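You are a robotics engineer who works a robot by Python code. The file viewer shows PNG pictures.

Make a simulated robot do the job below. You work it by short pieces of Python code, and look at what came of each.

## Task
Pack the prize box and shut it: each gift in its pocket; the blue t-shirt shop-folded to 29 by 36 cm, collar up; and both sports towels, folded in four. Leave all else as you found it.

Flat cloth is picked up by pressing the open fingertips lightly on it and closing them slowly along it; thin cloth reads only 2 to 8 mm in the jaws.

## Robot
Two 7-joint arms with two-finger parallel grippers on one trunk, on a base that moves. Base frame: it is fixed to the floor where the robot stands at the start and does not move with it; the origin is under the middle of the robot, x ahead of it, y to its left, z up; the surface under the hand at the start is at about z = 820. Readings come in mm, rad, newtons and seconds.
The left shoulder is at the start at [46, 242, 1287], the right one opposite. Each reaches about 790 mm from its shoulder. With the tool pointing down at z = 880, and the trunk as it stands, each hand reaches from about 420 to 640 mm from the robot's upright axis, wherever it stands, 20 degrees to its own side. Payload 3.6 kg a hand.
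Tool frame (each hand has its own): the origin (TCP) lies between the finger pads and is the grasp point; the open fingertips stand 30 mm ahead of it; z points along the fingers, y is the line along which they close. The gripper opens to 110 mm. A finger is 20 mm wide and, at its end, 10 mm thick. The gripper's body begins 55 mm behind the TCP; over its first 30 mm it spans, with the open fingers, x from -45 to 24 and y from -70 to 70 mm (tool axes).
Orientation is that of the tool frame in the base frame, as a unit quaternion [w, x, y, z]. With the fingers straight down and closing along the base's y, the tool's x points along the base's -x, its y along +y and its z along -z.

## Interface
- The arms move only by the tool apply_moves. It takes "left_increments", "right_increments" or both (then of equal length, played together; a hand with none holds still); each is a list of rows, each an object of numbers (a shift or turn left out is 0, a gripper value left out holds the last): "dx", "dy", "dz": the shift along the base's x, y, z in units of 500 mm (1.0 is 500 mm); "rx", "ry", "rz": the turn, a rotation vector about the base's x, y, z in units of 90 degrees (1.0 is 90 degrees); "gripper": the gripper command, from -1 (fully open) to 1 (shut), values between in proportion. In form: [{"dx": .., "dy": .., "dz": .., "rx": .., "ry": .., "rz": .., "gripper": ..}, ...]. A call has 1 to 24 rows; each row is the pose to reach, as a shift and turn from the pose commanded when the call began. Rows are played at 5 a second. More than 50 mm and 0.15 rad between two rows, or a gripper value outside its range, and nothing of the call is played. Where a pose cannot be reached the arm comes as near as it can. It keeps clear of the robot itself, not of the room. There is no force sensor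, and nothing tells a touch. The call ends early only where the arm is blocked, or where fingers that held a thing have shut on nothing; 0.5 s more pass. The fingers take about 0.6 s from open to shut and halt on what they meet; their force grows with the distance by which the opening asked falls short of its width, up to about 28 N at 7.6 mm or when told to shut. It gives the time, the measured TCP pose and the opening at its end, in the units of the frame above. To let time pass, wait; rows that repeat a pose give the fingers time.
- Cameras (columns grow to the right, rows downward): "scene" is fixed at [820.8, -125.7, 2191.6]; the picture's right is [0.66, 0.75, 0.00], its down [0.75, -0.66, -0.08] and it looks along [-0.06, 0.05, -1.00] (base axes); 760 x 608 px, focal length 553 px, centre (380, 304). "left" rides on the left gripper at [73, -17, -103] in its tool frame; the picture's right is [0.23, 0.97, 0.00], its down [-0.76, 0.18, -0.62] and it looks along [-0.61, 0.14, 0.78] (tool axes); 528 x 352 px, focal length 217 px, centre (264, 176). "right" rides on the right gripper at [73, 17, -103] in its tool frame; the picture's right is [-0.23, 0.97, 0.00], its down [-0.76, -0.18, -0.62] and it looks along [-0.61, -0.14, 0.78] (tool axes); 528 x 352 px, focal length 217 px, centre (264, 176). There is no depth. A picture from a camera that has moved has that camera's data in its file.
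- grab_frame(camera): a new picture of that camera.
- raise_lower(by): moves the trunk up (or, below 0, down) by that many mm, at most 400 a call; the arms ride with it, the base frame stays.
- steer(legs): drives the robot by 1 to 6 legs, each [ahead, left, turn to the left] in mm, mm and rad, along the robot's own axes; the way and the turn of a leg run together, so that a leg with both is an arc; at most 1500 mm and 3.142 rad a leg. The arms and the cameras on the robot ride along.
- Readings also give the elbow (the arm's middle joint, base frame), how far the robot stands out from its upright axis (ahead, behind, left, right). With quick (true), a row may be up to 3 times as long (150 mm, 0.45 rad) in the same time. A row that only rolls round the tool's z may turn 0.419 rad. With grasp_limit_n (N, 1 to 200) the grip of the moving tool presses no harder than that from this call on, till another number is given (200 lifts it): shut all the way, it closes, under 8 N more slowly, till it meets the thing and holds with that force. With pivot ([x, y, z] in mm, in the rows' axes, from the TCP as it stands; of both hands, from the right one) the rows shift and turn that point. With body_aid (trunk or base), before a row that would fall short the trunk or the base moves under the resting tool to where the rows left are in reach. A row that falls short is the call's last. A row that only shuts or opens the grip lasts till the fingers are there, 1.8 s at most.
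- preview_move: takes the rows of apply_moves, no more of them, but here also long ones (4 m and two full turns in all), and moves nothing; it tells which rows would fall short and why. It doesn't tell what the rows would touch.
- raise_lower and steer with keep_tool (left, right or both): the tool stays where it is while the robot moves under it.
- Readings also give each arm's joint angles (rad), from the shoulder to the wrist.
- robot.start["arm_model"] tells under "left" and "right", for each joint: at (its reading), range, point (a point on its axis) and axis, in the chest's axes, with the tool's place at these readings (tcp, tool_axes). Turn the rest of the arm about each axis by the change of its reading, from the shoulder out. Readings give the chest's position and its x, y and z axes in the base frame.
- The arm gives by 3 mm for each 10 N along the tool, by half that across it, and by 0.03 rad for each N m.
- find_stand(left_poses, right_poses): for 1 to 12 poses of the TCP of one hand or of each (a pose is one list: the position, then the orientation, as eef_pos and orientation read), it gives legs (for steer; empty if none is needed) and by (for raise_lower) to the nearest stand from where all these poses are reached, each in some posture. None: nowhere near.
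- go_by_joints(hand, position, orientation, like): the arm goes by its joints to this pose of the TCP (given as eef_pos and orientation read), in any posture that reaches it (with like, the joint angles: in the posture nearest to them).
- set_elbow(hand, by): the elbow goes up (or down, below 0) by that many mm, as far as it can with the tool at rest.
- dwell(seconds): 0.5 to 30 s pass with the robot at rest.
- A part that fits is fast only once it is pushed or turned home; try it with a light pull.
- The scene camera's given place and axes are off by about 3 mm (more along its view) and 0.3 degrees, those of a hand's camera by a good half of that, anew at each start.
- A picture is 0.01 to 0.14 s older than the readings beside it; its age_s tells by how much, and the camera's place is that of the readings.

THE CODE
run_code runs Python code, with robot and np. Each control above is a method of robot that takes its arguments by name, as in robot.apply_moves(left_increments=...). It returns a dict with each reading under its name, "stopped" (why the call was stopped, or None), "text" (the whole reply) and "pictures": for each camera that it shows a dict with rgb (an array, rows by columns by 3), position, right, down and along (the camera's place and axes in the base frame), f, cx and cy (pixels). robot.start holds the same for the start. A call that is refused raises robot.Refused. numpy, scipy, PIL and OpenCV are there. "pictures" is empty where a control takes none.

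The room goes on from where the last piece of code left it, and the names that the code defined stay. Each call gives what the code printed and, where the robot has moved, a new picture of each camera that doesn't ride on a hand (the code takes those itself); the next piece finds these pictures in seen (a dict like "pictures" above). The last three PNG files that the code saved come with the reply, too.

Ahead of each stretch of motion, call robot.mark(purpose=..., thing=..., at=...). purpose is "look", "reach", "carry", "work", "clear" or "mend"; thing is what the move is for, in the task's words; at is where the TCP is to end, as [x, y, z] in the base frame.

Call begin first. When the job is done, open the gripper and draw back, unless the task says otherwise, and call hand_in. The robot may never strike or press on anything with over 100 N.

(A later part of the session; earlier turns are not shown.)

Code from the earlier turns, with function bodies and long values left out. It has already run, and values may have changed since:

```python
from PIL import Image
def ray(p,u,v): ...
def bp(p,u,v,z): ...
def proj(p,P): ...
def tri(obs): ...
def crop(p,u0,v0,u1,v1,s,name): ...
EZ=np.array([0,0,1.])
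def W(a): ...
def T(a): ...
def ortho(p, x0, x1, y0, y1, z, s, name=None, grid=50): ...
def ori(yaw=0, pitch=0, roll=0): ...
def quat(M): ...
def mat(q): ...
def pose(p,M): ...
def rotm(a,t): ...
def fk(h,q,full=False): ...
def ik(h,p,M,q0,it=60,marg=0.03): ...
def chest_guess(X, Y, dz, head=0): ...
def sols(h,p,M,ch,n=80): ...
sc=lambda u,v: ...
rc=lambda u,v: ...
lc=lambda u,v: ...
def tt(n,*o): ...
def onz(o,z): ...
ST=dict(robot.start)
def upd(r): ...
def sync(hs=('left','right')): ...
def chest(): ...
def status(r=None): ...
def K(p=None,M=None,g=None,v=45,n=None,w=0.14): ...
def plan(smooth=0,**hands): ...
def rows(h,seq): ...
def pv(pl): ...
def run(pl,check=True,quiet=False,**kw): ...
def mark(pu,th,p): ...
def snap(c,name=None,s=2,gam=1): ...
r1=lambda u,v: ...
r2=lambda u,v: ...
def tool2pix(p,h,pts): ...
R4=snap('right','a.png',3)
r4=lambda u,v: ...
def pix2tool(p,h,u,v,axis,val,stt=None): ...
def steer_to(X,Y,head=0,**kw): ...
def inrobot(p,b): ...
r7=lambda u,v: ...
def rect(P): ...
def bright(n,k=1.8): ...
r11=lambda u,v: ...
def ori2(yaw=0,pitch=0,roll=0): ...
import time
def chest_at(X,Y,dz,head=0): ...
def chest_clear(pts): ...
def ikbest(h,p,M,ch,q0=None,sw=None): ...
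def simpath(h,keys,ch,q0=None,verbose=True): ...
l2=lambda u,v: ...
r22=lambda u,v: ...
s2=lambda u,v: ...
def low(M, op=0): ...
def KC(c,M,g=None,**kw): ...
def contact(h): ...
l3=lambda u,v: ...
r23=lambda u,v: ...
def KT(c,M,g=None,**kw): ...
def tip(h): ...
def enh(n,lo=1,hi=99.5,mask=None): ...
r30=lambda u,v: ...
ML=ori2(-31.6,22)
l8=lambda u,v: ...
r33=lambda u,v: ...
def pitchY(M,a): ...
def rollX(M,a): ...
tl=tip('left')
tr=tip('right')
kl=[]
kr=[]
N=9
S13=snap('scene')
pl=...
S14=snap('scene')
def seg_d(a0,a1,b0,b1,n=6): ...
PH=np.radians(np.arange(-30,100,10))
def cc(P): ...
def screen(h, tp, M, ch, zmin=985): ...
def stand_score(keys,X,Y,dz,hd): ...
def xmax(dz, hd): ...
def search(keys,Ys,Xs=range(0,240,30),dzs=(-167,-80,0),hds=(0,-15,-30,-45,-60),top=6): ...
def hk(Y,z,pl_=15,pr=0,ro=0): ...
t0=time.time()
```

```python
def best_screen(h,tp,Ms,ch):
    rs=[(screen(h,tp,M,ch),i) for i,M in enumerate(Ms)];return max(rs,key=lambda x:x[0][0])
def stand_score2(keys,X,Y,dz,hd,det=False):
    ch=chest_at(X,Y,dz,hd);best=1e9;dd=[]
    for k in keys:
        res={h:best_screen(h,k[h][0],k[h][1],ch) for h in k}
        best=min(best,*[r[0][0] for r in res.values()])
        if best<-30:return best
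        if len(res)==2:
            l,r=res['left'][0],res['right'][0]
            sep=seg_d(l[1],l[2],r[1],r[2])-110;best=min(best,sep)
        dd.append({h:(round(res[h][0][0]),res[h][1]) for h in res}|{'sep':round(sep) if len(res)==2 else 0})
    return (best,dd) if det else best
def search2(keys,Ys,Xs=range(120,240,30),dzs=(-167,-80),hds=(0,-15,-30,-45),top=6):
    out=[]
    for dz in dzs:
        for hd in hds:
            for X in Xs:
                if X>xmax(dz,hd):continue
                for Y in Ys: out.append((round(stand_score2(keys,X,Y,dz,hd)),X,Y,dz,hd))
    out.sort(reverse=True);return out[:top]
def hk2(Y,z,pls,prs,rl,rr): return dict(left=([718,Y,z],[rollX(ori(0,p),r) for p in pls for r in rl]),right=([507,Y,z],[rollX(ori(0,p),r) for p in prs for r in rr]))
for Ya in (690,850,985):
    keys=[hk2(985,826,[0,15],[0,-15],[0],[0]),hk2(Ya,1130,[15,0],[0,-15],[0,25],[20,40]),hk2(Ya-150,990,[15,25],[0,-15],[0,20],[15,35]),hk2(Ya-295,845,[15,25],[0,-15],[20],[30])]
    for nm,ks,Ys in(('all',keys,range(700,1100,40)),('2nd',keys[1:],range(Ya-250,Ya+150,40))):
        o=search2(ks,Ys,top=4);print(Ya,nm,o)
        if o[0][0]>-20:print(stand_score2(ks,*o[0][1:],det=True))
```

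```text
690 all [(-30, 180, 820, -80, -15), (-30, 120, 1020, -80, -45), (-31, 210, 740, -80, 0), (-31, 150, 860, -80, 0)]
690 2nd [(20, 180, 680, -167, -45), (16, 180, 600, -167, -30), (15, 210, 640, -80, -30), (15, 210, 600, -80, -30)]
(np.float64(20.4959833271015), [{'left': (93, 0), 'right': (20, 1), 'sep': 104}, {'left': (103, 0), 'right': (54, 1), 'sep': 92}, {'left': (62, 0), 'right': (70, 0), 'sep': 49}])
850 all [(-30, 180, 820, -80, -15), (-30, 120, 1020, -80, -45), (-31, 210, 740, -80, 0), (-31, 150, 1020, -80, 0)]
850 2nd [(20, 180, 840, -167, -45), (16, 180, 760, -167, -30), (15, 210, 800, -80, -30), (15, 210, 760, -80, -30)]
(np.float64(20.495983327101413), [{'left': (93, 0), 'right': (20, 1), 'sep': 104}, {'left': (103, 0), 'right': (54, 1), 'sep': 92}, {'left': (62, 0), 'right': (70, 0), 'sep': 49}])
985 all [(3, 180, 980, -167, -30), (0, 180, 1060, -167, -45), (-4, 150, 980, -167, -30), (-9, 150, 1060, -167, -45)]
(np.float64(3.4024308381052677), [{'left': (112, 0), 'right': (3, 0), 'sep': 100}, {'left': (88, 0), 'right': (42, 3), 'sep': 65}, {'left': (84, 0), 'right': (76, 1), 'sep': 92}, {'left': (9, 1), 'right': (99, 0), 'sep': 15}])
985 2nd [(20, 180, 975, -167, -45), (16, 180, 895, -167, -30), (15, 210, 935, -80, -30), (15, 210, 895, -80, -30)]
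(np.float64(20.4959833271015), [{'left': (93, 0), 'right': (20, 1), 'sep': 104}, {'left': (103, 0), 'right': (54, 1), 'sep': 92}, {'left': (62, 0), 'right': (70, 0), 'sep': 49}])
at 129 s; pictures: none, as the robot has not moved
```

```python
keys=[hk2(988,828,[10],[0],[0],[0]),hk2(1035,1140,[15],[0],[20],[35]),hk2(875,995,[20],[0],[20],[30]),hk2(712,850,[25],[0],[25],[30])]
o=search2(keys,range(940,1180,20),Xs=range(150,215,10),dzs=(-167,),hds=(-25,-30,-35,-40,-45,-50),top=8);print(o)
for oo in o[:3]:print(stand_score2(keys,*oo[1:],det=True))
X,Y,dz,hd=o[0][1:];ch=chest_at(X,Y,dz,hd)
for h in('left','right'):
    simpath(h,[(np.array(k[h][0])-T(k[h][1][0]@[0,0,30.]),k[h][1][0]) for k in keys],ch)
for a in [(1530,755),(118,913),(1340,562),(255,728)]: print(pix2tool(R4,'right',a[0]/3,a[1]/3,0,24,dict(right_eef_pos=W([506.9,-165.1,976]),right_orientation=quat(ori(90)))))
```

```text
[(5, 190, 960, -167, -25), (5, 180, 960, -167, -25), (5, 170, 960, -167, -25), (4, 190, 1040, -167, -40), (4, 190, 1020, -167, -35), (3, 190, 980, -167, -30), (3, 180, 1040, -167, -40), (2, 180, 980, -167, -30)]
(np.float64(5.2584640588301195), [{'left': (99, 0), 'right': (6, 0), 'sep': 63}, {'left': (70, 0), 'right': (5, 0), 'sep': 51}, {'left': (62, 0), 'right': (23, 0), 'sep': 31}, {'left': (11, 0), 'right': (104, 0), 'sep': 11}])
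(np.float64(5.324694449535599), [{'left': (108, 0), 'right': (5, 0), 'sep': 63}, {'left': (71, 0), 'right': (16, 0), 'sep': 50}, {'left': (63, 0), 'right': (32, 0), 'sep': 31}, {'left': (10, 0), 'right': (103, 0), 'sep': 11}])
(np.float64(4.878242332640497), [{'left': (109, 0), 'right': (5, 0), 'sep': 63}, {'left': (71, 0), 'right': (26, 0), 'sep': 48}, {'left': (64, 0), 'right': (40, 0), 'sep': 31}, {'left': (6, 0), 'right': (102, 0), 'sep': 11}])
l [713. 988. 858.] ep 0 er 0.00 q 1.46 0.97 -1.44 2.12 1.77 -1.88 2.19 elb [ 655. 1276. 1058.] chest 207
l [ 710. 1025. 1167.] ep 0 er 0.00 q 2.82 0.70 -2.14 1.89 2.83 -2.30 2.14 elb [ 587. 1242. 1328.] chest 202
l [ 708.  865. 1021.] ep 0 er 0.00 q 2.35 0.28 -2.04 1.74 2.42 -1.97 2.31 elb [ 647. 1082. 1271.] chest 182
l [705. 701. 875.] ep 0 er 0.00 q 1.85 -0.35 -2.11 0.82 2.21 -1.98 2.14 elb [ 582.  900. 1120.] chest 167
r [507. 988. 858.] ep 0 er 0.00 q 1.79 -0.36 -1.80 1.68 2.03 -1.60 2.09 elb [ 489.  707. 1113.] chest 22
r [ 507. 1018. 1165.] ep 0 er 0.00 q 2.05 -0.15 -1.11 1.70 2.39 -1.58 2.00 elb [ 470.  644. 1209.] chest 20
r [ 507.  860. 1021.] ep 0 er 0.00 q 1.69 0.33 -1.24 2.12 2.25 -1.63 1.84 elb [ 418.  504. 1098.] chest 37
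r [507. 697. 876.] ep 0 er 0.00 q 1.24 0.79 -1.19 2.08 2.11 -1.64 1.23 elb [ 279.  427. 1004.] chest 171
[ 24.   55.4 -78.9]
[ 24.  -58.2 -78.6]
[ 24.   55.5 -59.7]
[ 24.  -58.2 -59.1]
at 129 s; pictures: none, as the robot has not moved
```

```python
for dr in (80,120):
    Ya=988+dr
    keys=[hk2(988,828,[8],[0],[0],[0]),hk2(Ya,1135,[8],[0],[20],[40]),hk2(Ya-160,990,[12],[0],[22],[33]),hk2(Ya-320,850,[15],[0],[25],[28])]
    o=search2(keys,range(960,1200,20),Xs=range(160,215,10),dzs=(-167,),hds=(-25,-30,-35,-40,-45,-50,-55),top=8);print(dr,o)
    print(stand_score2(keys,*o[0][1:],det=True))
    X,Y,dz,hd=o[0][1:];ch=chest_at(X,Y,dz,hd)
    for h in('left','right'):
        simpath(h,[(np.array(k[h][0])-T(k[h][1][0]@[0,0,30.]),k[h][1][0]) for k in keys],ch)
```

```text
80 [(9, 180, 1000, -167, -30), (6, 190, 960, -167, -25), (6, 180, 1020, -167, -35), (5, 190, 1060, -167, -40), (5, 180, 1080, -167, -45), (5, 180, 960, -167, -25), (5, 170, 1020, -167, -35), (5, 170, 960, -167, -25)]
(np.float64(8.758584723531271), [{'left': (110, 0), 'right': (9, 0), 'sep': 70}, {'left': (65, 0), 'right': (12, 0), 'sep': 73}, {'left': (67, 0), 'right': (39, 0), 'sep': 61}, {'left': (9, 0), 'right': (95, 0), 'sep': 45}])
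l [714. 988. 858.] ep 0 er 0.00 q 1.49 0.98 -1.45 2.07 1.82 -1.87 2.21 elb [ 670. 1276. 1062.] chest 219
l [ 714. 1058. 1163.] ep 12 er 0.04 q 2.94 0.71 -2.39 1.86 2.83 -2.17 1.99 elb [ 584. 1265. 1336.] chest 228
l [ 712.  897. 1017.] ep 0 er 0.00 q 2.45 0.29 -2.26 1.67 2.58 -1.84 2.12 elb [ 636. 1096. 1292.] chest 211
l [710. 736. 876.] ep 0 er 0.00 q 1.91 -0.28 -2.29 0.76 2.51 -1.90 2.00 elb [ 586.  922. 1135.] chest 193
r [507. 988. 858.] ep 0 er 0.00 q 1.38 -0.29 -1.53 1.68 1.97 -2.19 2.18 elb [ 433.  711. 1005.] chest 29
r [ 507. 1049. 1158.] ep 0 er 0.00 q 1.69 -0.37 -0.87 1.66 2.25 -1.97 2.14 elb [ 455.  717. 1111.] chest 28
r [ 507.  892. 1015.] ep 0 er 0.00 q 1.35 0.11 -0.95 2.01 2.29 -2.11 1.97 elb [ 389.  589. 1000.] chest 53
r [507. 734. 876.] ep 0 er 0.00 q 0.97 0.45 -0.79 1.95 2.18 -2.25 1.49 elb [270. 536. 920.] chest 176
120 [(16, 180, 1080, -167, -40), (16, 170, 1000, -167, -25), (15, 180, 1020, -167, -30), (15, 170, 1020, -167, -30), (14, 180, 1060, -167, -35), (14, 170, 1080, -167, -40), (14, 160, 1020, -167, -30), (13, 180, 1040, -167, -35)]
(np.float64(15.803946328863695), [{'left': (111, 0), 'right': (16, 0), 'sep': 70}, {'left': (66, 0), 'right': (19, 0), 'sep': 76}, {'left': (75, 0), 'right': (61, 0), 'sep': 61}, {'left': (18, 0), 'right': (81, 0), 'sep': 45}])
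l [714. 988. 858.] ep 0 er 0.00 q 1.50 1.01 -1.46 2.06 1.83 -1.88 2.35 elb [ 710. 1276. 1066.] chest 228
l [ 714. 1098. 1163.] ep 34 er 0.07 q 2.94 0.89 -2.38 1.94 2.83 -2.31 2.24 elb [ 638. 1311. 1303.] chest 234
l [ 712.  937. 1017.] ep 0 er 0.00 q 2.48 0.44 -2.30 1.74 2.59 -1.89 2.23 elb [ 664. 1139. 1288.] chest 225
l [710. 776. 876.] ep 0 er 0.00 q 1.93 -0.10 -2.28 0.86 2.50 -1.91 2.09 elb [ 611.  965. 1143.] chest 226
r [507. 988. 858.] ep 0 er 0.00 q 1.77 -0.26 -1.78 1.69 2.02 -1.64 1.75 elb [ 394.  728. 1106.] chest 44
r [ 507. 1089. 1158.] ep 0 er 0.00 q 1.98 -0.26 -1.12 1.56 2.47 -1.56 1.69 elb [ 387.  731. 1186.] chest 34
r [ 507.  932. 1015.] ep 0 er 0.00 q 1.67 0.15 -1.27 1.83 2.36 -1.67 1.49 elb [ 326.  619. 1090.] chest 78
r [507. 774. 876.] ep 0 er 0.00 q 1.39 0.44 -1.29 1.70 2.21 -1.78 1.05 elb [ 241.  575. 1013.] chest 203
at 129 s; pictures: none, as the robot has not moved
```

```python
Ya=1030
keys=[hk2(988,828,[8],[0],[0],[0]),hk2(Ya,1075,[12],[0],[10],[28]),hk2(Ya-100,950,[12],[0],[22],[33]),hk2(Ya-195,850,[14],[0],[35],[35])]
o=search2(keys,range(960,1240,20),Xs=range(130,215,10),dzs=(-167,),hds=(-15,-20,-25,-30,-35,-40,-45),top=12);print(o)
for oo in o[:2]:
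    print(stand_score2(keys,*oo[1:],det=True))
    X,Y,dz,hd=oo[1:];ch=chest_at(X,Y,dz,hd)
    for h in('left','right'):
        simpath(h,[(np.array(k[h][0])-T(k[h][1][0]@[0,0,30.]),k[h][1][0]) for k in keys],ch)
```

```text
[(18, 160, 1000, -167, -25), (17, 170, 1060, -167, -35), (16, 180, 1080, -167, -40), (15, 160, 960, -167, -20), (14, 190, 1100, -167, -40), (14, 180, 1120, -167, -45), (14, 170, 1080, -167, -40), (14, 160, 1020, -167, -30), (14, 150, 960, -167, -20), (14, 140, 960, -167, -20), (13, 160, 1080, -167, -40), (13, 150, 1020, -167, -30)]
(np.float64(17.665741909180724), [{'left': (104, 0), 'right': (18, 0), 'sep': 70}, {'left': (85, 0), 'right': (18, 0), 'sep': 69}, {'left': (68, 0), 'right': (46, 0), 'sep': 61}, {'left': (18, 0), 'right': (90, 0), 'sep': 44}])
l [714. 988. 858.] ep 0 er 0.00 q 1.52 0.83 -1.46 1.91 1.82 -1.86 2.11 elb [ 642. 1274. 1059.] chest 238
l [ 712. 1025. 1104.] ep 0 er 0.00 q 2.26 0.80 -1.63 1.84 2.68 -2.44 2.37 elb [ 628. 1272. 1225.] chest 222
l [712. 919. 977.] ep 0 er 0.00 q 1.97 0.39 -1.73 1.59 2.44 -2.39 2.45 elb [ 656. 1138. 1169.] chest 225
l [711. 818. 874.] ep 0 er 0.00 q 1.70 -0.13 -1.80 0.85 2.26 -2.46 2.28 elb [ 595.  987. 1085.] chest 205
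r [507. 988. 858.] ep 0 er 0.00 q 1.79 -0.25 -1.79 1.68 2.03 -1.61 1.98 elb [ 457.  710. 1112.] chest 47
r [ 507. 1016. 1101.] ep 0 er 0.00 q 2.00 -0.06 -1.27 1.73 2.38 -1.59 1.89 elb [ 438.  656. 1193.] chest 34
r [507. 914. 975.] ep 0 er 0.00 q 1.61 0.30 -1.34 2.02 2.11 -1.49 1.67 elb [ 392.  552. 1071.] chest 61
r [507. 818. 875.] ep 0 er 0.00 q 1.33 0.59 -1.33 2.00 2.02 -1.45 1.28 elb [ 309.  500. 1002.] chest 137
(np.float64(17.02743916435429), [{'left': (108, 0), 'right': (18, 0), 'sep': 70}, {'left': (88, 0), 'right': (22, 0), 'sep': 69}, {'left': (69, 0), 'right': (69, 0), 'sep': 61}, {'left': (17, 0), 'right': (83, 0), 'sep': 46}])
l [714. 988. 858.] ep 0 er 0.00 q 1.37 0.91 -1.29 1.99 1.84 -2.00 2.30 elb [ 681. 1277. 1038.] chest 234
l [ 712. 1025. 1104.] ep 0 er 0.00 q 2.24 0.89 -1.59 1.92 2.83 -2.60 2.67 elb [ 677. 1273. 1215.] chest 216
l [712. 919. 977.] ep 0 er 0.00 q 1.91 0.49 -1.64 1.63 2.56 -2.57 2.71 elb [ 692. 1138. 1152.] chest 234
l [711. 818. 874.] ep 0 er 0.00 q 1.63 -0.03 -1.63 0.85 2.31 -2.67 2.50 elb [ 616.  995. 1069.] chest 225
r [507. 988. 858.] ep 0 er 0.00 q 1.59 -0.22 -1.65 1.69 1.98 -1.89 1.91 elb [ 405.  717. 1058.] chest 47
r [ 507. 1016. 1101.] ep 0 er 0.00 q 1.84 -0.13 -1.13 1.70 2.42 -1.85 1.87 elb [ 398.  687. 1148.] chest 38
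r [507. 914. 975.] ep 0 er 0.00 q 1.43 0.20 -1.14 1.90 2.22 -1.83 1.60 elb [ 333.  609. 1020.] chest 86
r [507. 818. 875.] ep 0 er 0.00 q 1.16 0.40 -1.07 1.81 2.14 -1.86 1.22 elb [257. 583. 955.] chest 173
at 129 s; pictures: none, as the robot has not moved
```

```python
import inspect
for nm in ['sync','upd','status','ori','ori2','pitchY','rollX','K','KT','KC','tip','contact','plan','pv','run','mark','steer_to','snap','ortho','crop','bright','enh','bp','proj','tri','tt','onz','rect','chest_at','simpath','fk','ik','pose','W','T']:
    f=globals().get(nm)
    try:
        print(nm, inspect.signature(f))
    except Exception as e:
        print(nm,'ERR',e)
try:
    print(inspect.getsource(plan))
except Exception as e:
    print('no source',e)
status()
p=snap('scene','sc_now.png',1.5) 
```

```text
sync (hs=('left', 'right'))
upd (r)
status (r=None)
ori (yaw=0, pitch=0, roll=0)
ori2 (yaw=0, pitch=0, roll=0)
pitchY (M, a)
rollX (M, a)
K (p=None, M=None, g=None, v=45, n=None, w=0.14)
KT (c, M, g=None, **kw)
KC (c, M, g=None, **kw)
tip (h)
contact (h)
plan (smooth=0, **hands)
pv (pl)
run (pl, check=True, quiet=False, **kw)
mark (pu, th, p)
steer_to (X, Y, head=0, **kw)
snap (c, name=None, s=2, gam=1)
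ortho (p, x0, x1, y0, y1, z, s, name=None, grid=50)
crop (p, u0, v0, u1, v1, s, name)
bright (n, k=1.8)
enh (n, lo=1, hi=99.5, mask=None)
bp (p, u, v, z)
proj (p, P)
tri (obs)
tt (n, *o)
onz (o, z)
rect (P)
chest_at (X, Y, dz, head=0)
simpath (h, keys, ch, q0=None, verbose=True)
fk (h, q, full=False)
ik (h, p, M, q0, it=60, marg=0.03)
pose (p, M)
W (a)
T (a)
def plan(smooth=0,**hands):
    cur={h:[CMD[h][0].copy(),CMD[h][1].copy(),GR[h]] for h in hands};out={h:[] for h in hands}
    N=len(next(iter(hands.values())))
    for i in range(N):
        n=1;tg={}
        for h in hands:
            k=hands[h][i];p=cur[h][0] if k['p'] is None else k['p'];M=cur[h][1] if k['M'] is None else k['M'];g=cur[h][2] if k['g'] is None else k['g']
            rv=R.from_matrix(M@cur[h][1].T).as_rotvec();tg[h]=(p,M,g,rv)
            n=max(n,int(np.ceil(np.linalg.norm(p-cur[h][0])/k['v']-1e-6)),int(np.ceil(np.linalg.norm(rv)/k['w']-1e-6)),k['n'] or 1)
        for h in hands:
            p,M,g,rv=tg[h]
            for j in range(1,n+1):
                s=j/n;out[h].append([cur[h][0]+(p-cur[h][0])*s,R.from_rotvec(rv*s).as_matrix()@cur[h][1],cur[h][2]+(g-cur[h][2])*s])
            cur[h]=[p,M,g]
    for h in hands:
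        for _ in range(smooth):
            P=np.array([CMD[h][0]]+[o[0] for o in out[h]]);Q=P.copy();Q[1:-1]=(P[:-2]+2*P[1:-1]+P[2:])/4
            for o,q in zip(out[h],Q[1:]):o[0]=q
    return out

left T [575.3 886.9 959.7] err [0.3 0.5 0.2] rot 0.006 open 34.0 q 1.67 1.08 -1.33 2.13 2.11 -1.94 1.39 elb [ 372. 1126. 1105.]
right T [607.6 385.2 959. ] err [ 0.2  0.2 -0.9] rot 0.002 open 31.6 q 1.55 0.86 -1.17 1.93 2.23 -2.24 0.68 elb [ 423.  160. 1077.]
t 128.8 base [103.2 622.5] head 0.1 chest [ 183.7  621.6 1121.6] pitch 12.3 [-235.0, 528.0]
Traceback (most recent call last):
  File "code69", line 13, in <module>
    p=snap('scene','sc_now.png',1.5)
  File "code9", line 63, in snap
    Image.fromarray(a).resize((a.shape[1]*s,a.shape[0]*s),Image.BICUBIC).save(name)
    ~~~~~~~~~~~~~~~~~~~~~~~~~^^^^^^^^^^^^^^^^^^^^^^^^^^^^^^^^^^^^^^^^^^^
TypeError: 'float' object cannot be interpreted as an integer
at 129 s; pictures: none, as the robot has not moved
```

```python
p=snap('scene','sc_now.png',2)
ortho(p,380,1000,250,1500,825,1,'o1.png',50)
```

```text
at 129 s; pictures: sc_now.png, o1.png
```

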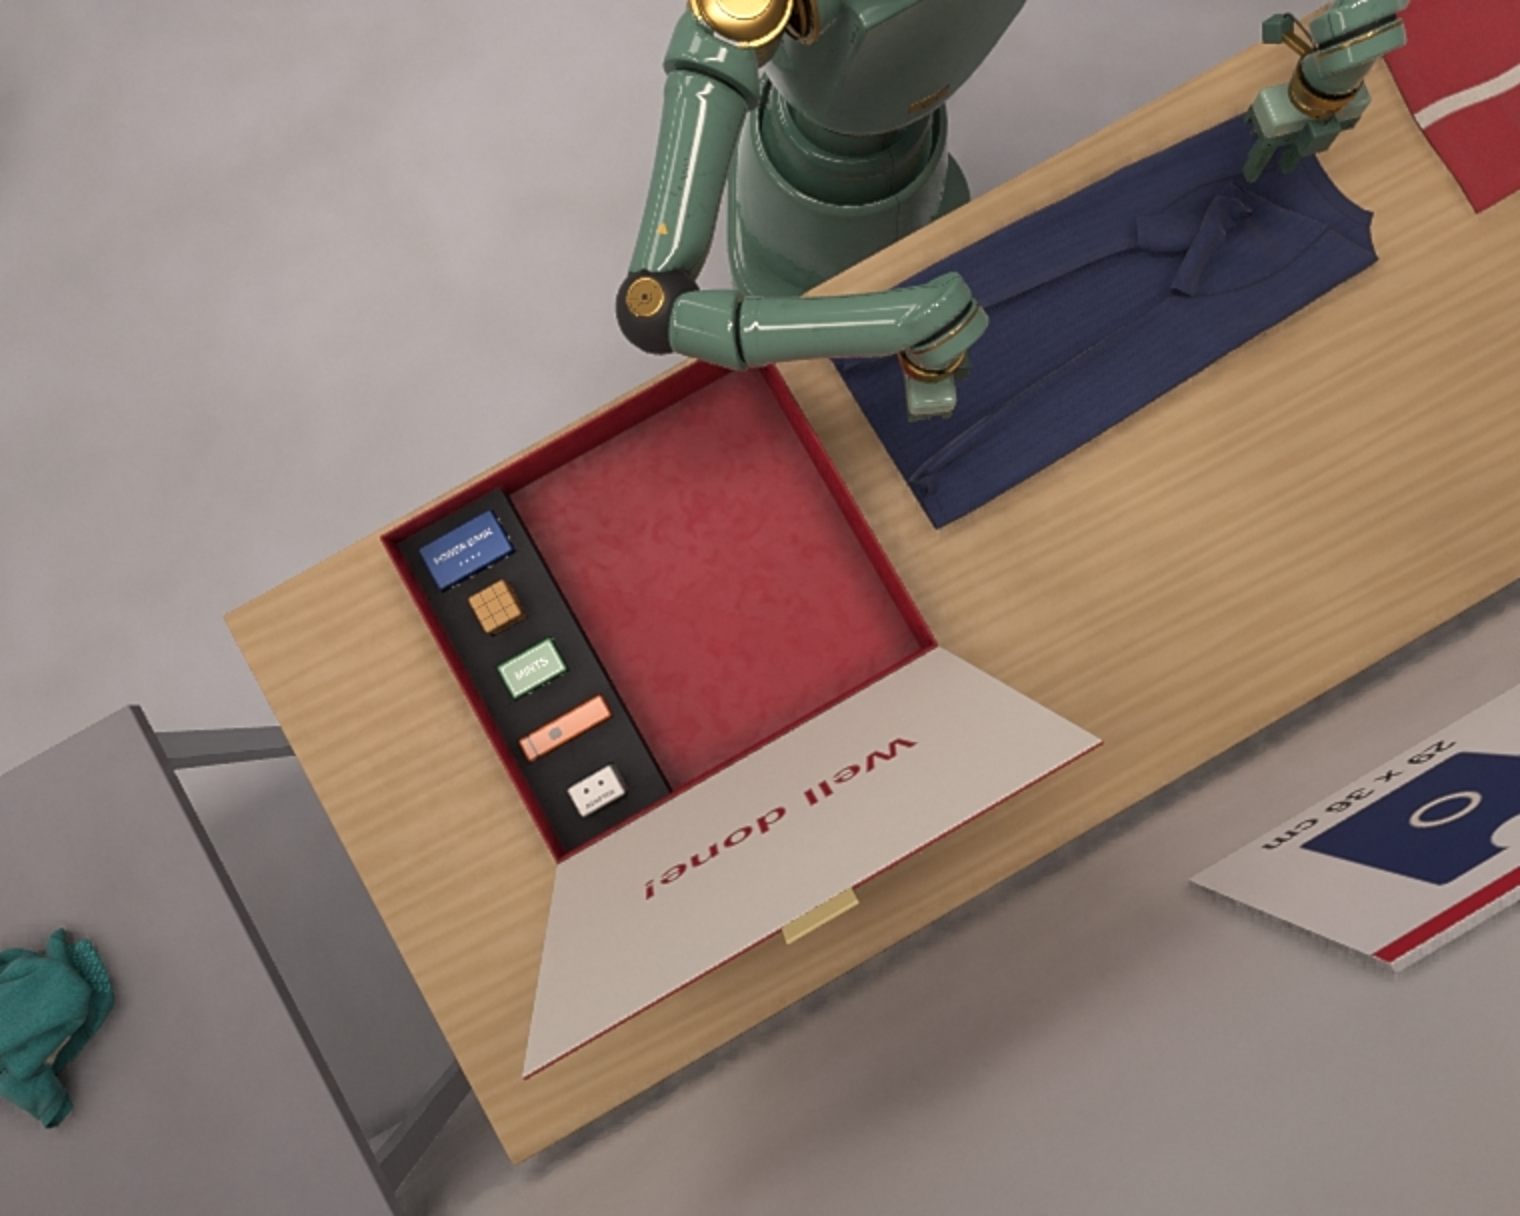

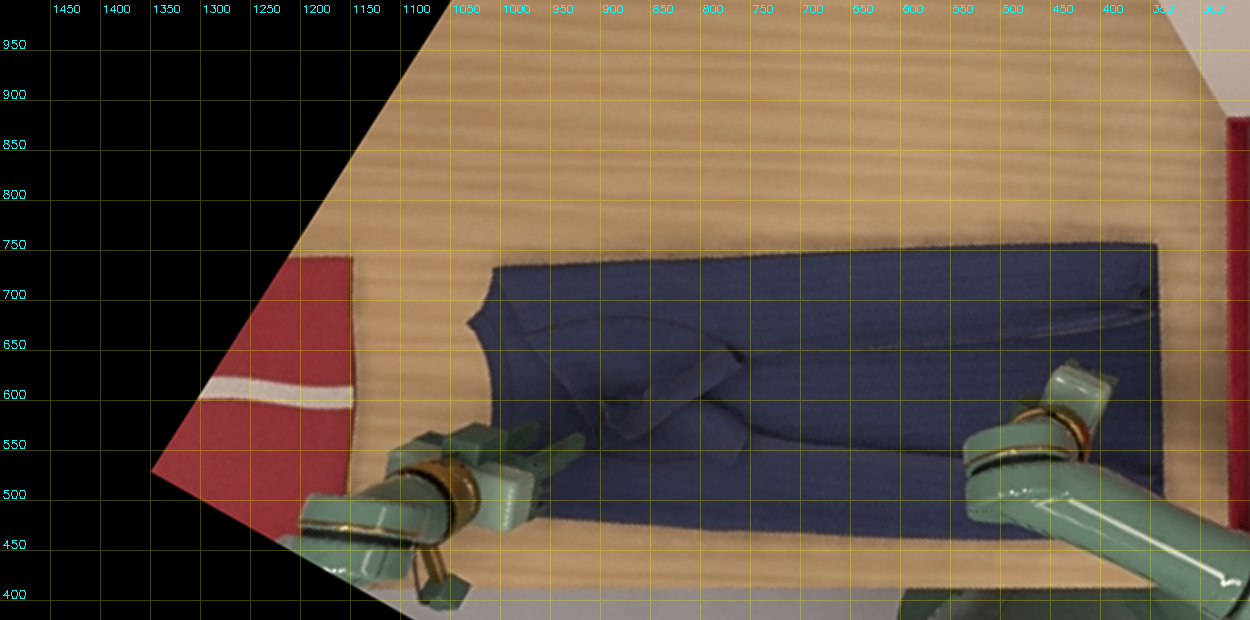

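```python
ortho(p,420,800,280,560,825,3,'o2.png',50); bright('o2.png',1.6)
```

```text
at 129 s; pictures: o2.png
```

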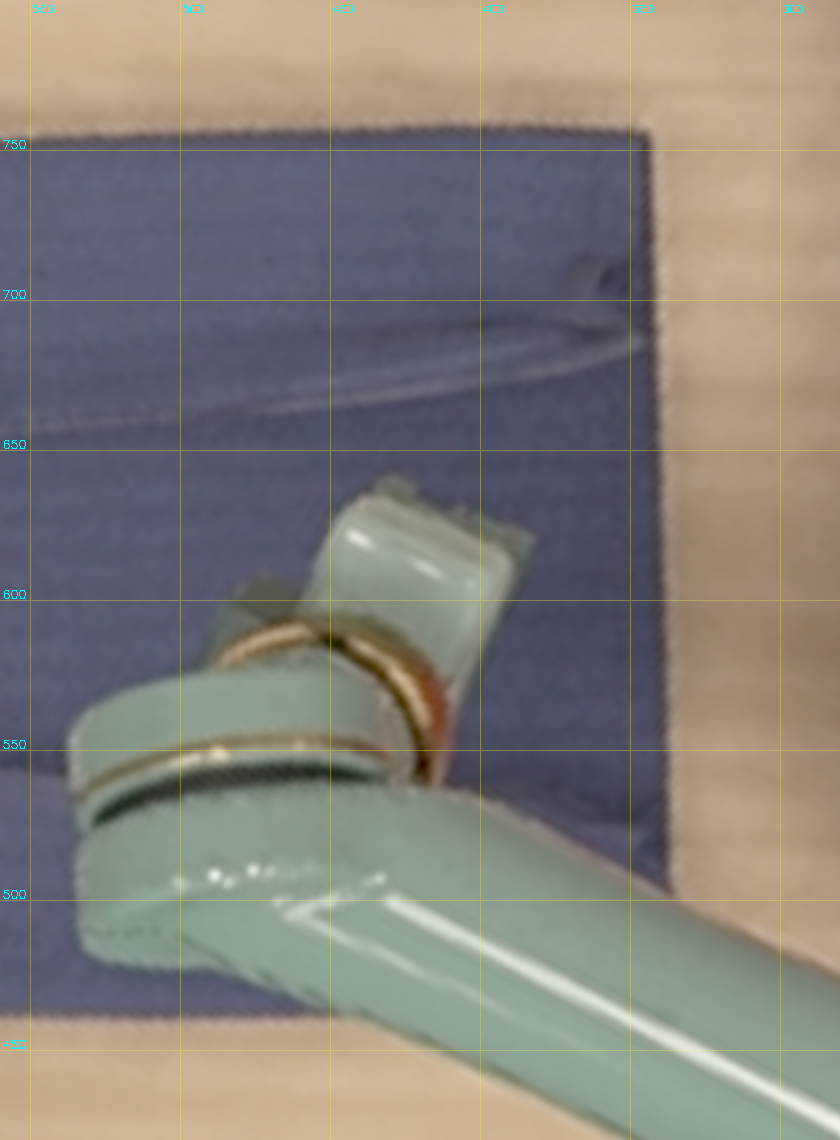

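```python
def hk3(far,Y,z,pf,pn,rf,rn,xf=738,xn=489):
    near='left' if far=='right' else 'right'
    return {far:([xf,Y,z],[rollX(ori(0,p),r) for p in pf for r in rf]),near:([xn,Y,z],[rollX(ori(0,p),r) for p in pn for r in rn])}
import time
for far in ('left','right'):
    for Yr in (680,780):
        keys=[hk3(far,353,824,(0,8,15),(0,-8),(0,),(0,)),
              hk3(far,370,1110,(0,15,30),(0,-10,10),(0,20,-20,40),(0,20,-20,40)),
              hk3(far,(370+Yr)/2,1080,(0,15,30),(0,-10,10),(0,20,-20,-40),(0,20,-20,-40)),
              hk3(far,Yr,850,(0,10,20),(0,-10),(-30,),(-30,))]
        t0=time.time()
        res=search2(keys,range(350,900,50),Xs=range(120,240,30),dzs=(-167,-80),hds=(0,-15,-30,-45) if far=='left' else (0,15,30,45))
        print(far,Yr,res,time.time()-t0)
        print(stand_score2(keys,*res[0][1:],det=True))
```

```text
left 680 [(-20, 180, 550, -167, 0), (-26, 180, 700, -167, -30), (-27, 180, 800, -167, -45), (-29, 150, 700, -167, -30), (-30, 210, 550, -80, 0), (-30, 180, 650, -167, -15)] 2.618884563446045
(np.float64(-20.182477295273333), [{'left': (-15, 2), 'right': (14, 1), 'sep': 30}, {'left': (26, 10), 'right': (78, 4), 'sep': 16}, {'left': (89, 11), 'right': (20, 5), 'sep': 118}, {'left': (106, 2), 'right': (-20, 1), 'sep': 1}])
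left 780 [(-30, 210, 550, -80, 0), (-31, 180, 350, -167, -45), (-31, 150, 450, -80, -45), (-31, 150, 450, -167, -45), (-31, 150, 350, -80, -45), (-32, 210, 700, -80, -30)] 2.6591858863830566
-30.208438361140793
right 680 [(-18, 180, 500, -167, 15), (-21, 180, 350, -167, 45), (-24, 180, 600, -167, 0), (-24, 150, 600, -167, 0), (-26, 150, 350, -167, 45), (-27, 150, 500, -167, 15)] 1.131929636001587
(np.float64(-17.80867404375258), [{'right': (114, 2), 'left': (-18, 0), 'sep': 69}, {'right': (122, 7), 'left': (18, 6), 'sep': 154}, {'right': (101, 9), 'left': (29, 7), 'sep': 118}, {'right': (-10, 2), 'left': (83, 1), 'sep': 18}])
right 780 [(-31, 210, 600, -80, 30), (-31, 180, 450, -80, 30), (-31, 150, 450, -167, 30), (-32, 210, 600, -80, 0), (-32, 180, 600, -80, 0), (-32, 120, 550, -80, 15)] 0.7886979579925537
-30.862103636852567
at 129 s; pictures: none, as the robot has not moved
```

```python
far='left'
for dl,dr in ((0,150),(-60,90)):
  for rel in (-20,-30):
    keys=[hk3(far,360,824,(0,8,15),(0,-8),(0,),(0,)),
          hk3(far,360+dl,1075,(0,15,30),(0,-10,10),(0,20,-20,40),(0,20,-20,40)),
          hk3(far,360+dr,850,(0,10,20),(0,-10),(rel,),(rel,))]
    res=search2(keys,range(350,850,40),Xs=range(120,240,15),dzs=(-167,),hds=(0,-15,-25,-35,-45))
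    print(dl,dr,rel,res)
    print(stand_score2(keys,*res[0][1:],det=True))
```

```text
0 150 -20 [(27, 165, 630, -167, -25), (24, 180, 750, -167, -45), (23, 165, 670, -167, -35), (22, 165, 550, -167, -15), (22, 135, 550, -167, -15), (21, 180, 670, -167, -35)]
(np.float64(27.149223902254448), [{'left': (27, 2), 'right': (90, 0), 'sep': 77}, {'left': (62, 6), 'right': (113, 11), 'sep': 205}, {'left': (98, 1), 'right': (27, 1), 'sep': 63}])
0 150 -30 [(19, 180, 750, -167, -45), (16, 165, 750, -167, -45), (14, 180, 710, -167, -35), (14, 165, 590, -167, -15), (13, 195, 470, -167, 0), (13, 180, 630, -167, -25)]
(np.float64(18.66317077310923), [{'left': (24, 2), 'right': (74, 0), 'sep': 82}, {'left': (75, 10), 'right': (87, 9), 'sep': 117}, {'left': (113, 0), 'right': (19, 0), 'sep': 139}])
-60 90 -20 [(43, 180, 670, -167, -35), (39, 165, 670, -167, -35), (36, 180, 630, -167, -25), (35, 180, 710, -167, -45), (35, 150, 590, -167, -25), (34, 165, 590, -167, -25)]
(np.float64(43.04737674312685), [{'left': (47, 2), 'right': (82, 0), 'sep': 82}, {'left': (56, 10), 'right': (104, 11), 'sep': 161}, {'left': (97, 0), 'right': (43, 0), 'sep': 139}])
-60 90 -30 [(33, 180, 630, -167, -25), (29, 180, 670, -167, -35), (27, 165, 670, -167, -35), (27, 165, 630, -167, -25), (26, 165, 550, -167, -15), (26, 150, 670, -167, -35)]
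(np.float64(32.720736346219766), [{'left': (36, 2), 'right': (88, 1), 'sep': 52}, {'left': (42, 10), 'right': (115, 11), 'sep': 161}, {'left': (93, 1), 'right': (33, 1), 'sep': 63}])
at 129 s; pictures: none, as the robot has not moved
```

```python
mark('reach','blue t-shirt (hem corners)',[740,368,854])
r=steer_to(165,620,-25,keep_tool='right')
ch=(np.array(ST['chest position']),np.array(ST['chest axes']).T)
print(np.round(ch[1],3), np.round(chest_at(165,620,-167,-25)[1],3))
MLh=ori(0,15); MRh=ori(0,0)
pl=plan(left=[KT([738,372,885],MLh,30)],right=[KT([488,364,885],MRh,30)])
print(len(pl['left']),pv(pl))
```

```text
left T [706.3 656.  959.8] err [0. 0. 0.] rot 0.000 open 34.0 q 1.66 1.08 -1.33 2.12 2.10 -1.94 1.39 elb [ 627.  959. 1105.]
right T [606.1 380.4 959.1] err [0. 0. 0.] rot 0.000 open 31.6 q 1.59 0.28 -1.24 1.71 2.17 -2.28 0.62 elb [ 401.  175. 1069.]
t 132.8 base [171.5 618.3] head -25.3 chest [ 238.7  585.  1122.8] pitch 12.2 [-236.0, 527.0]
[[ 0.8  0.6  0.2]
 [-0.6  0.8 -0.1]
 [-0.2  0.   1. ]] [[ 0.8  0.6  0.2]
 [-0.6  0.8 -0.1]
 [-0.2  0.   1. ]]
9 True
at 133 s; pictures: scene
```

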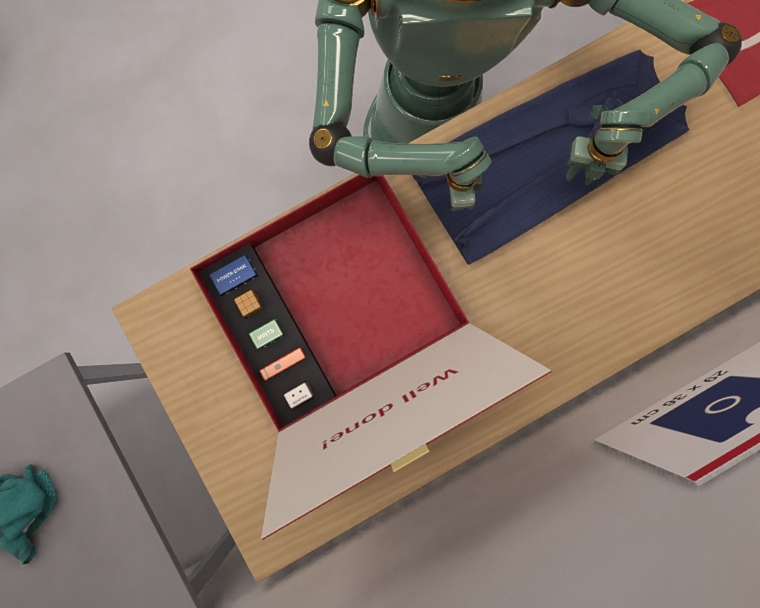

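```python
run(pl)
pL=snap('left','hl.png',2,0.7); pR=snap('right','hr.png',2,0.7)
a=ortho(pL,660,820,290,450,824,4,'ol.png',20); b=ortho(pR,410,570,290,450,824,4,'or.png',20)
im=np.hstack([np.array(Image.open('ol.png')),np.array(Image.open('or.png'))]); Image.fromarray(np.clip(im*1.5,0,255).astype(np.uint8)).save('olr.png')
print(tip('left'),tip('right'))
```

```text
left T [730.2 372.6 914.2] err [0.  0.6 0.2] rot 0.007 open 30.8 q 1.73 0.08 -1.56 1.18 1.86 -1.89 2.14 elb [ 641.  659. 1103.]
right T [488.5 364.1 914.6] err [ 0.5  0.1 -0.4] rot 0.005 open 31.6 q 1.69 0.56 -1.52 2.16 2.15 -1.97 1.80 elb [ 345.  112. 1094.]
t 135.1 base [171.4 618.3] head -25.3 chest [ 239.1  585.3 1122.6] pitch 12.2 [-236.0, 527.0]
[738.  372.8 885.2] [488.4 364.1 884.6]
at 135 s; pictures: scene, ol.png, or.png, olr.png
```

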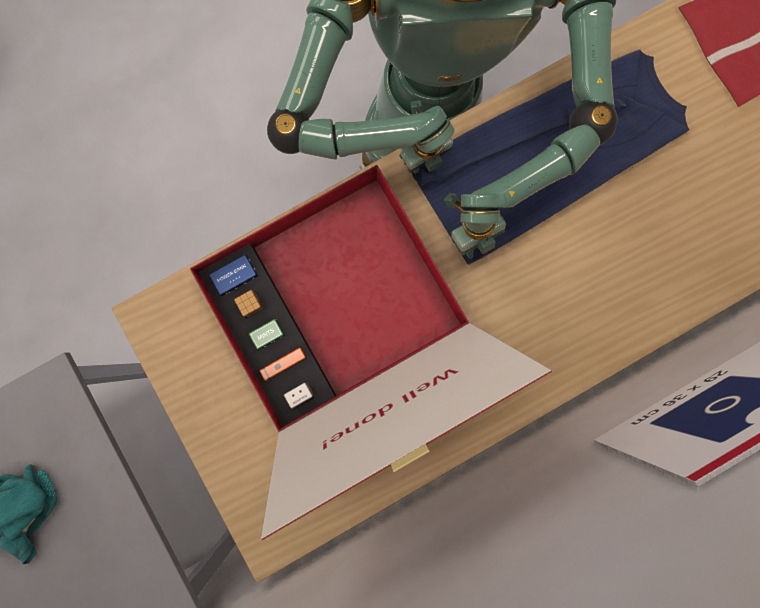

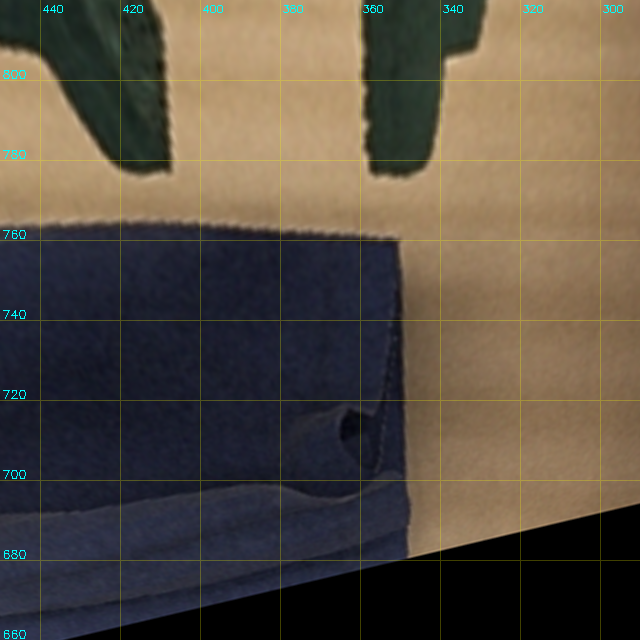

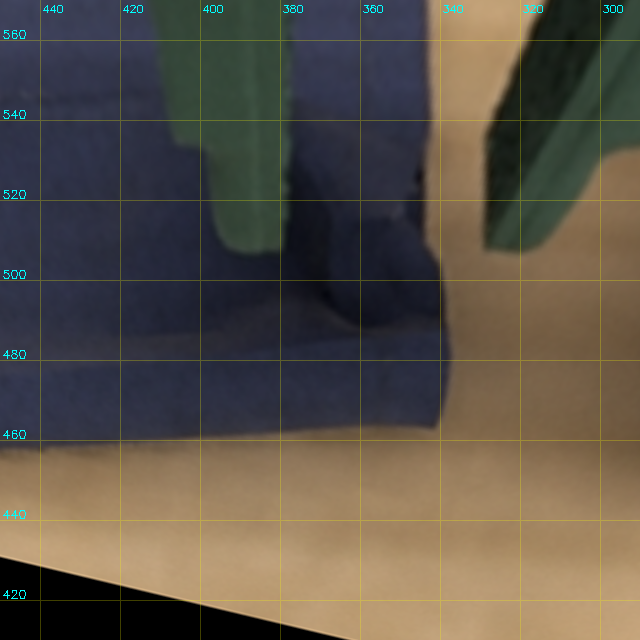

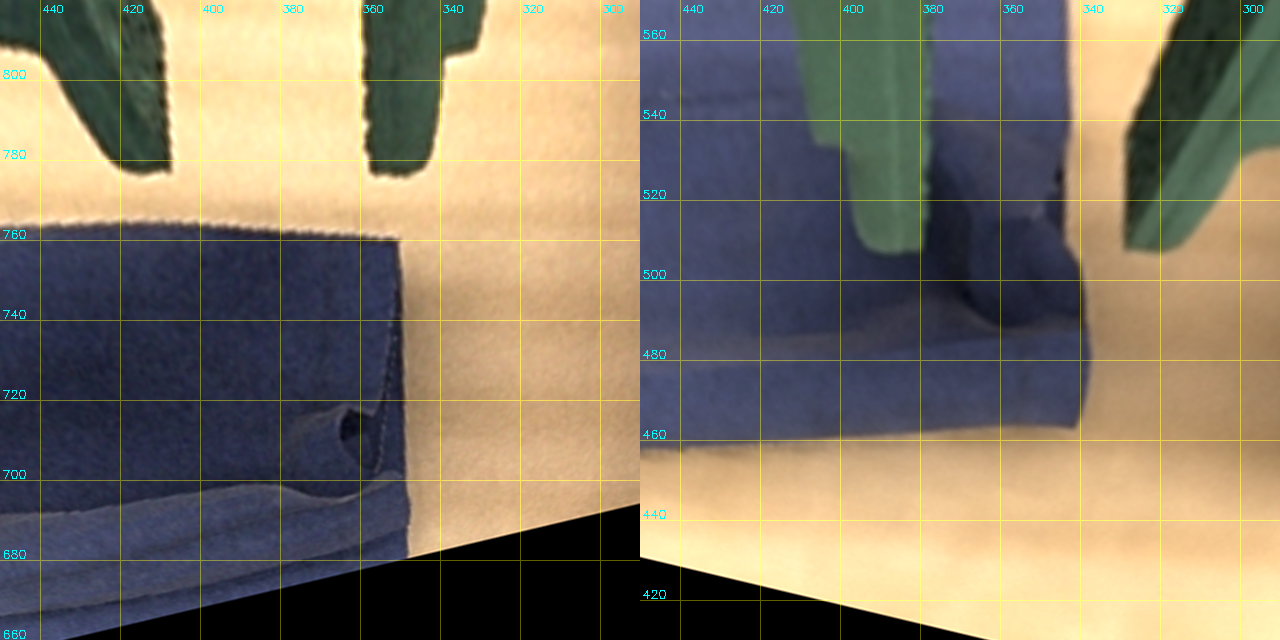

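```python
pL=snap('left','hl.png',2,0.6); pR=snap('right','hr.png',2,0.6)
ortho(seen['scene'],380,1000,250,1300,825,1,'o1.png',50)
```

```text
at 135 s; pictures: hl.png, hr.png, o1.png
```

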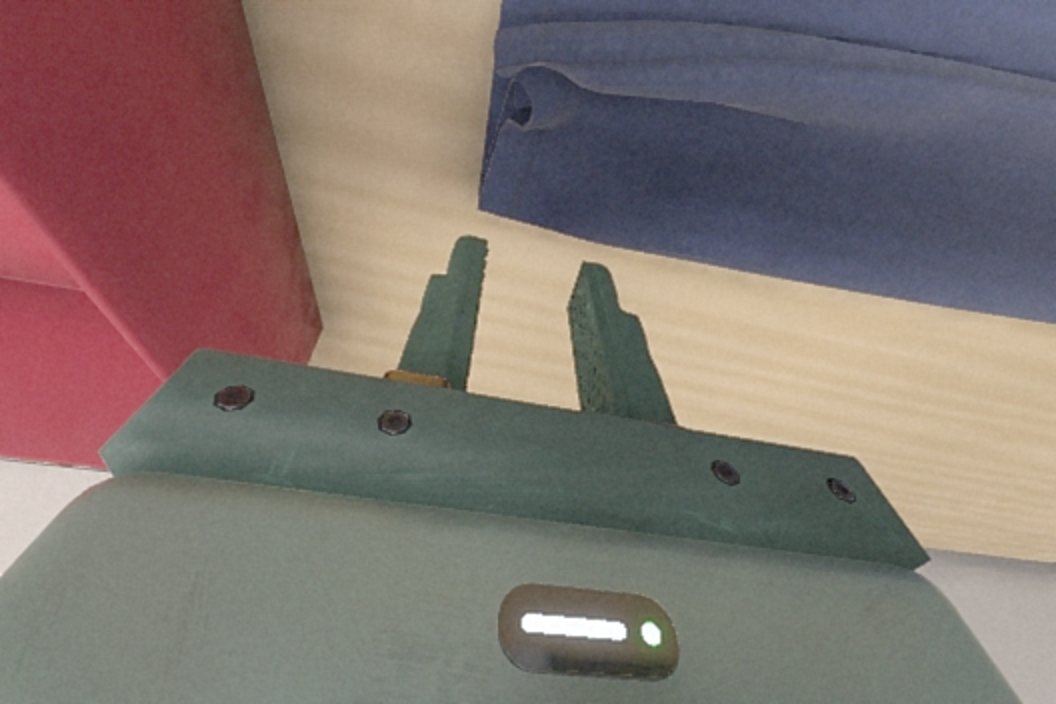

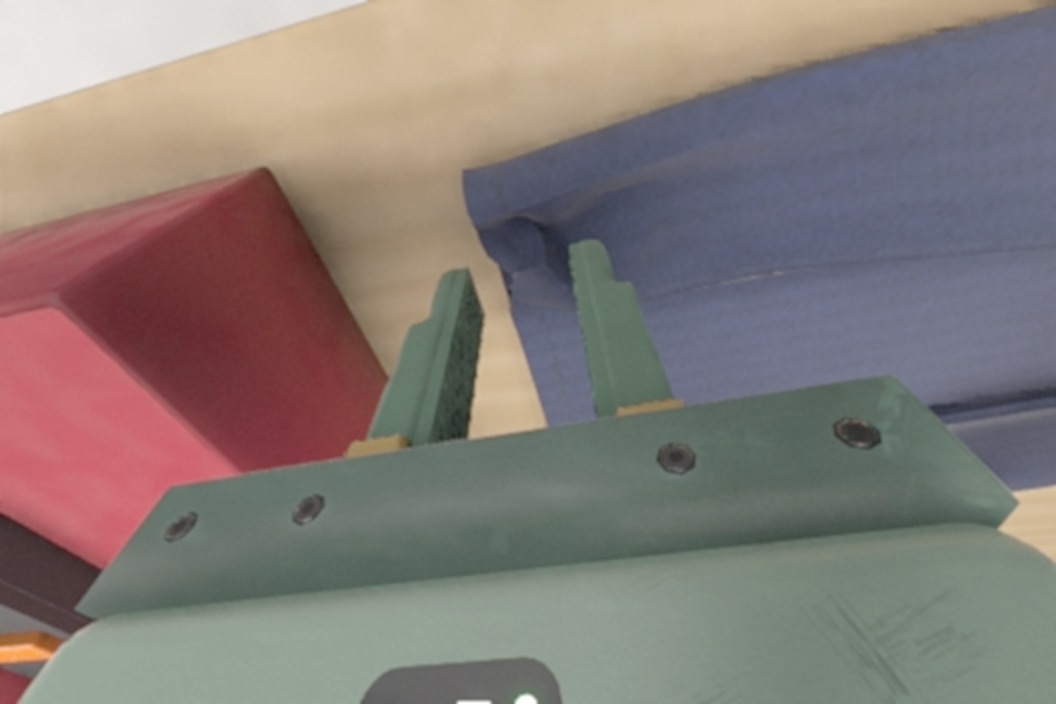

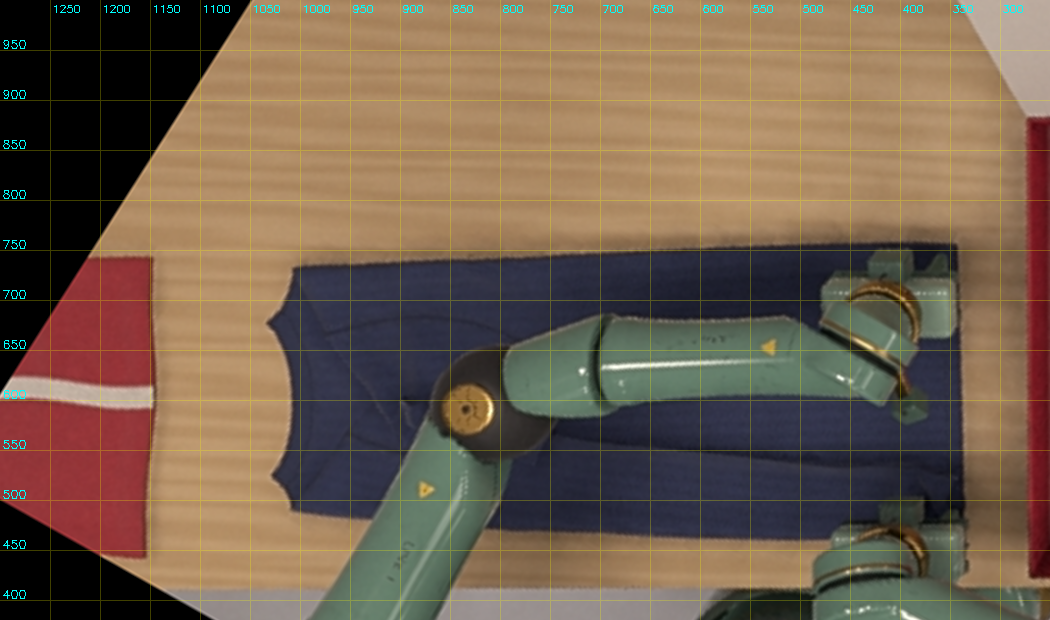

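```python
MLh=ori(0,11)
pl=plan(left=[KC([735,374,836],MLh,30),KC([735,374,823],MLh,30,n=2)],right=[KC([481,362.5,839],MRh,30),KC([481,362.5,826],MRh,30,n=2)])
run(pl)
print(contact('left'),contact('right'))
pL=snap('left','hl.png',2,0.6); pR=snap('right','hr.png',2,0.6)
```

```text
left T [739.2 374.4 857.3] err [0.1 0.4 2.9] rot 0.008 open 30.8 q 1.62 0.06 -1.55 1.05 1.78 -1.78 2.00 elb [ 635.  655. 1068.]
right T [480.8 363.7 857.6] err [-0.2  1.2  1.6] rot 0.005 open 28.6 q 1.54 0.57 -1.57 2.16 1.95 -1.92 1.76 elb [ 335.  113. 1053.]
t 136.5 base [171.4 618.4] head -25.3 chest [ 238.2  586.1 1122.6] pitch 12.2 [-236.0, 527.0]
[735.3 374.3 825.9] [480.5 363.7 827.6]
at 137 s; pictures: scene, hl.png, hr.png
```

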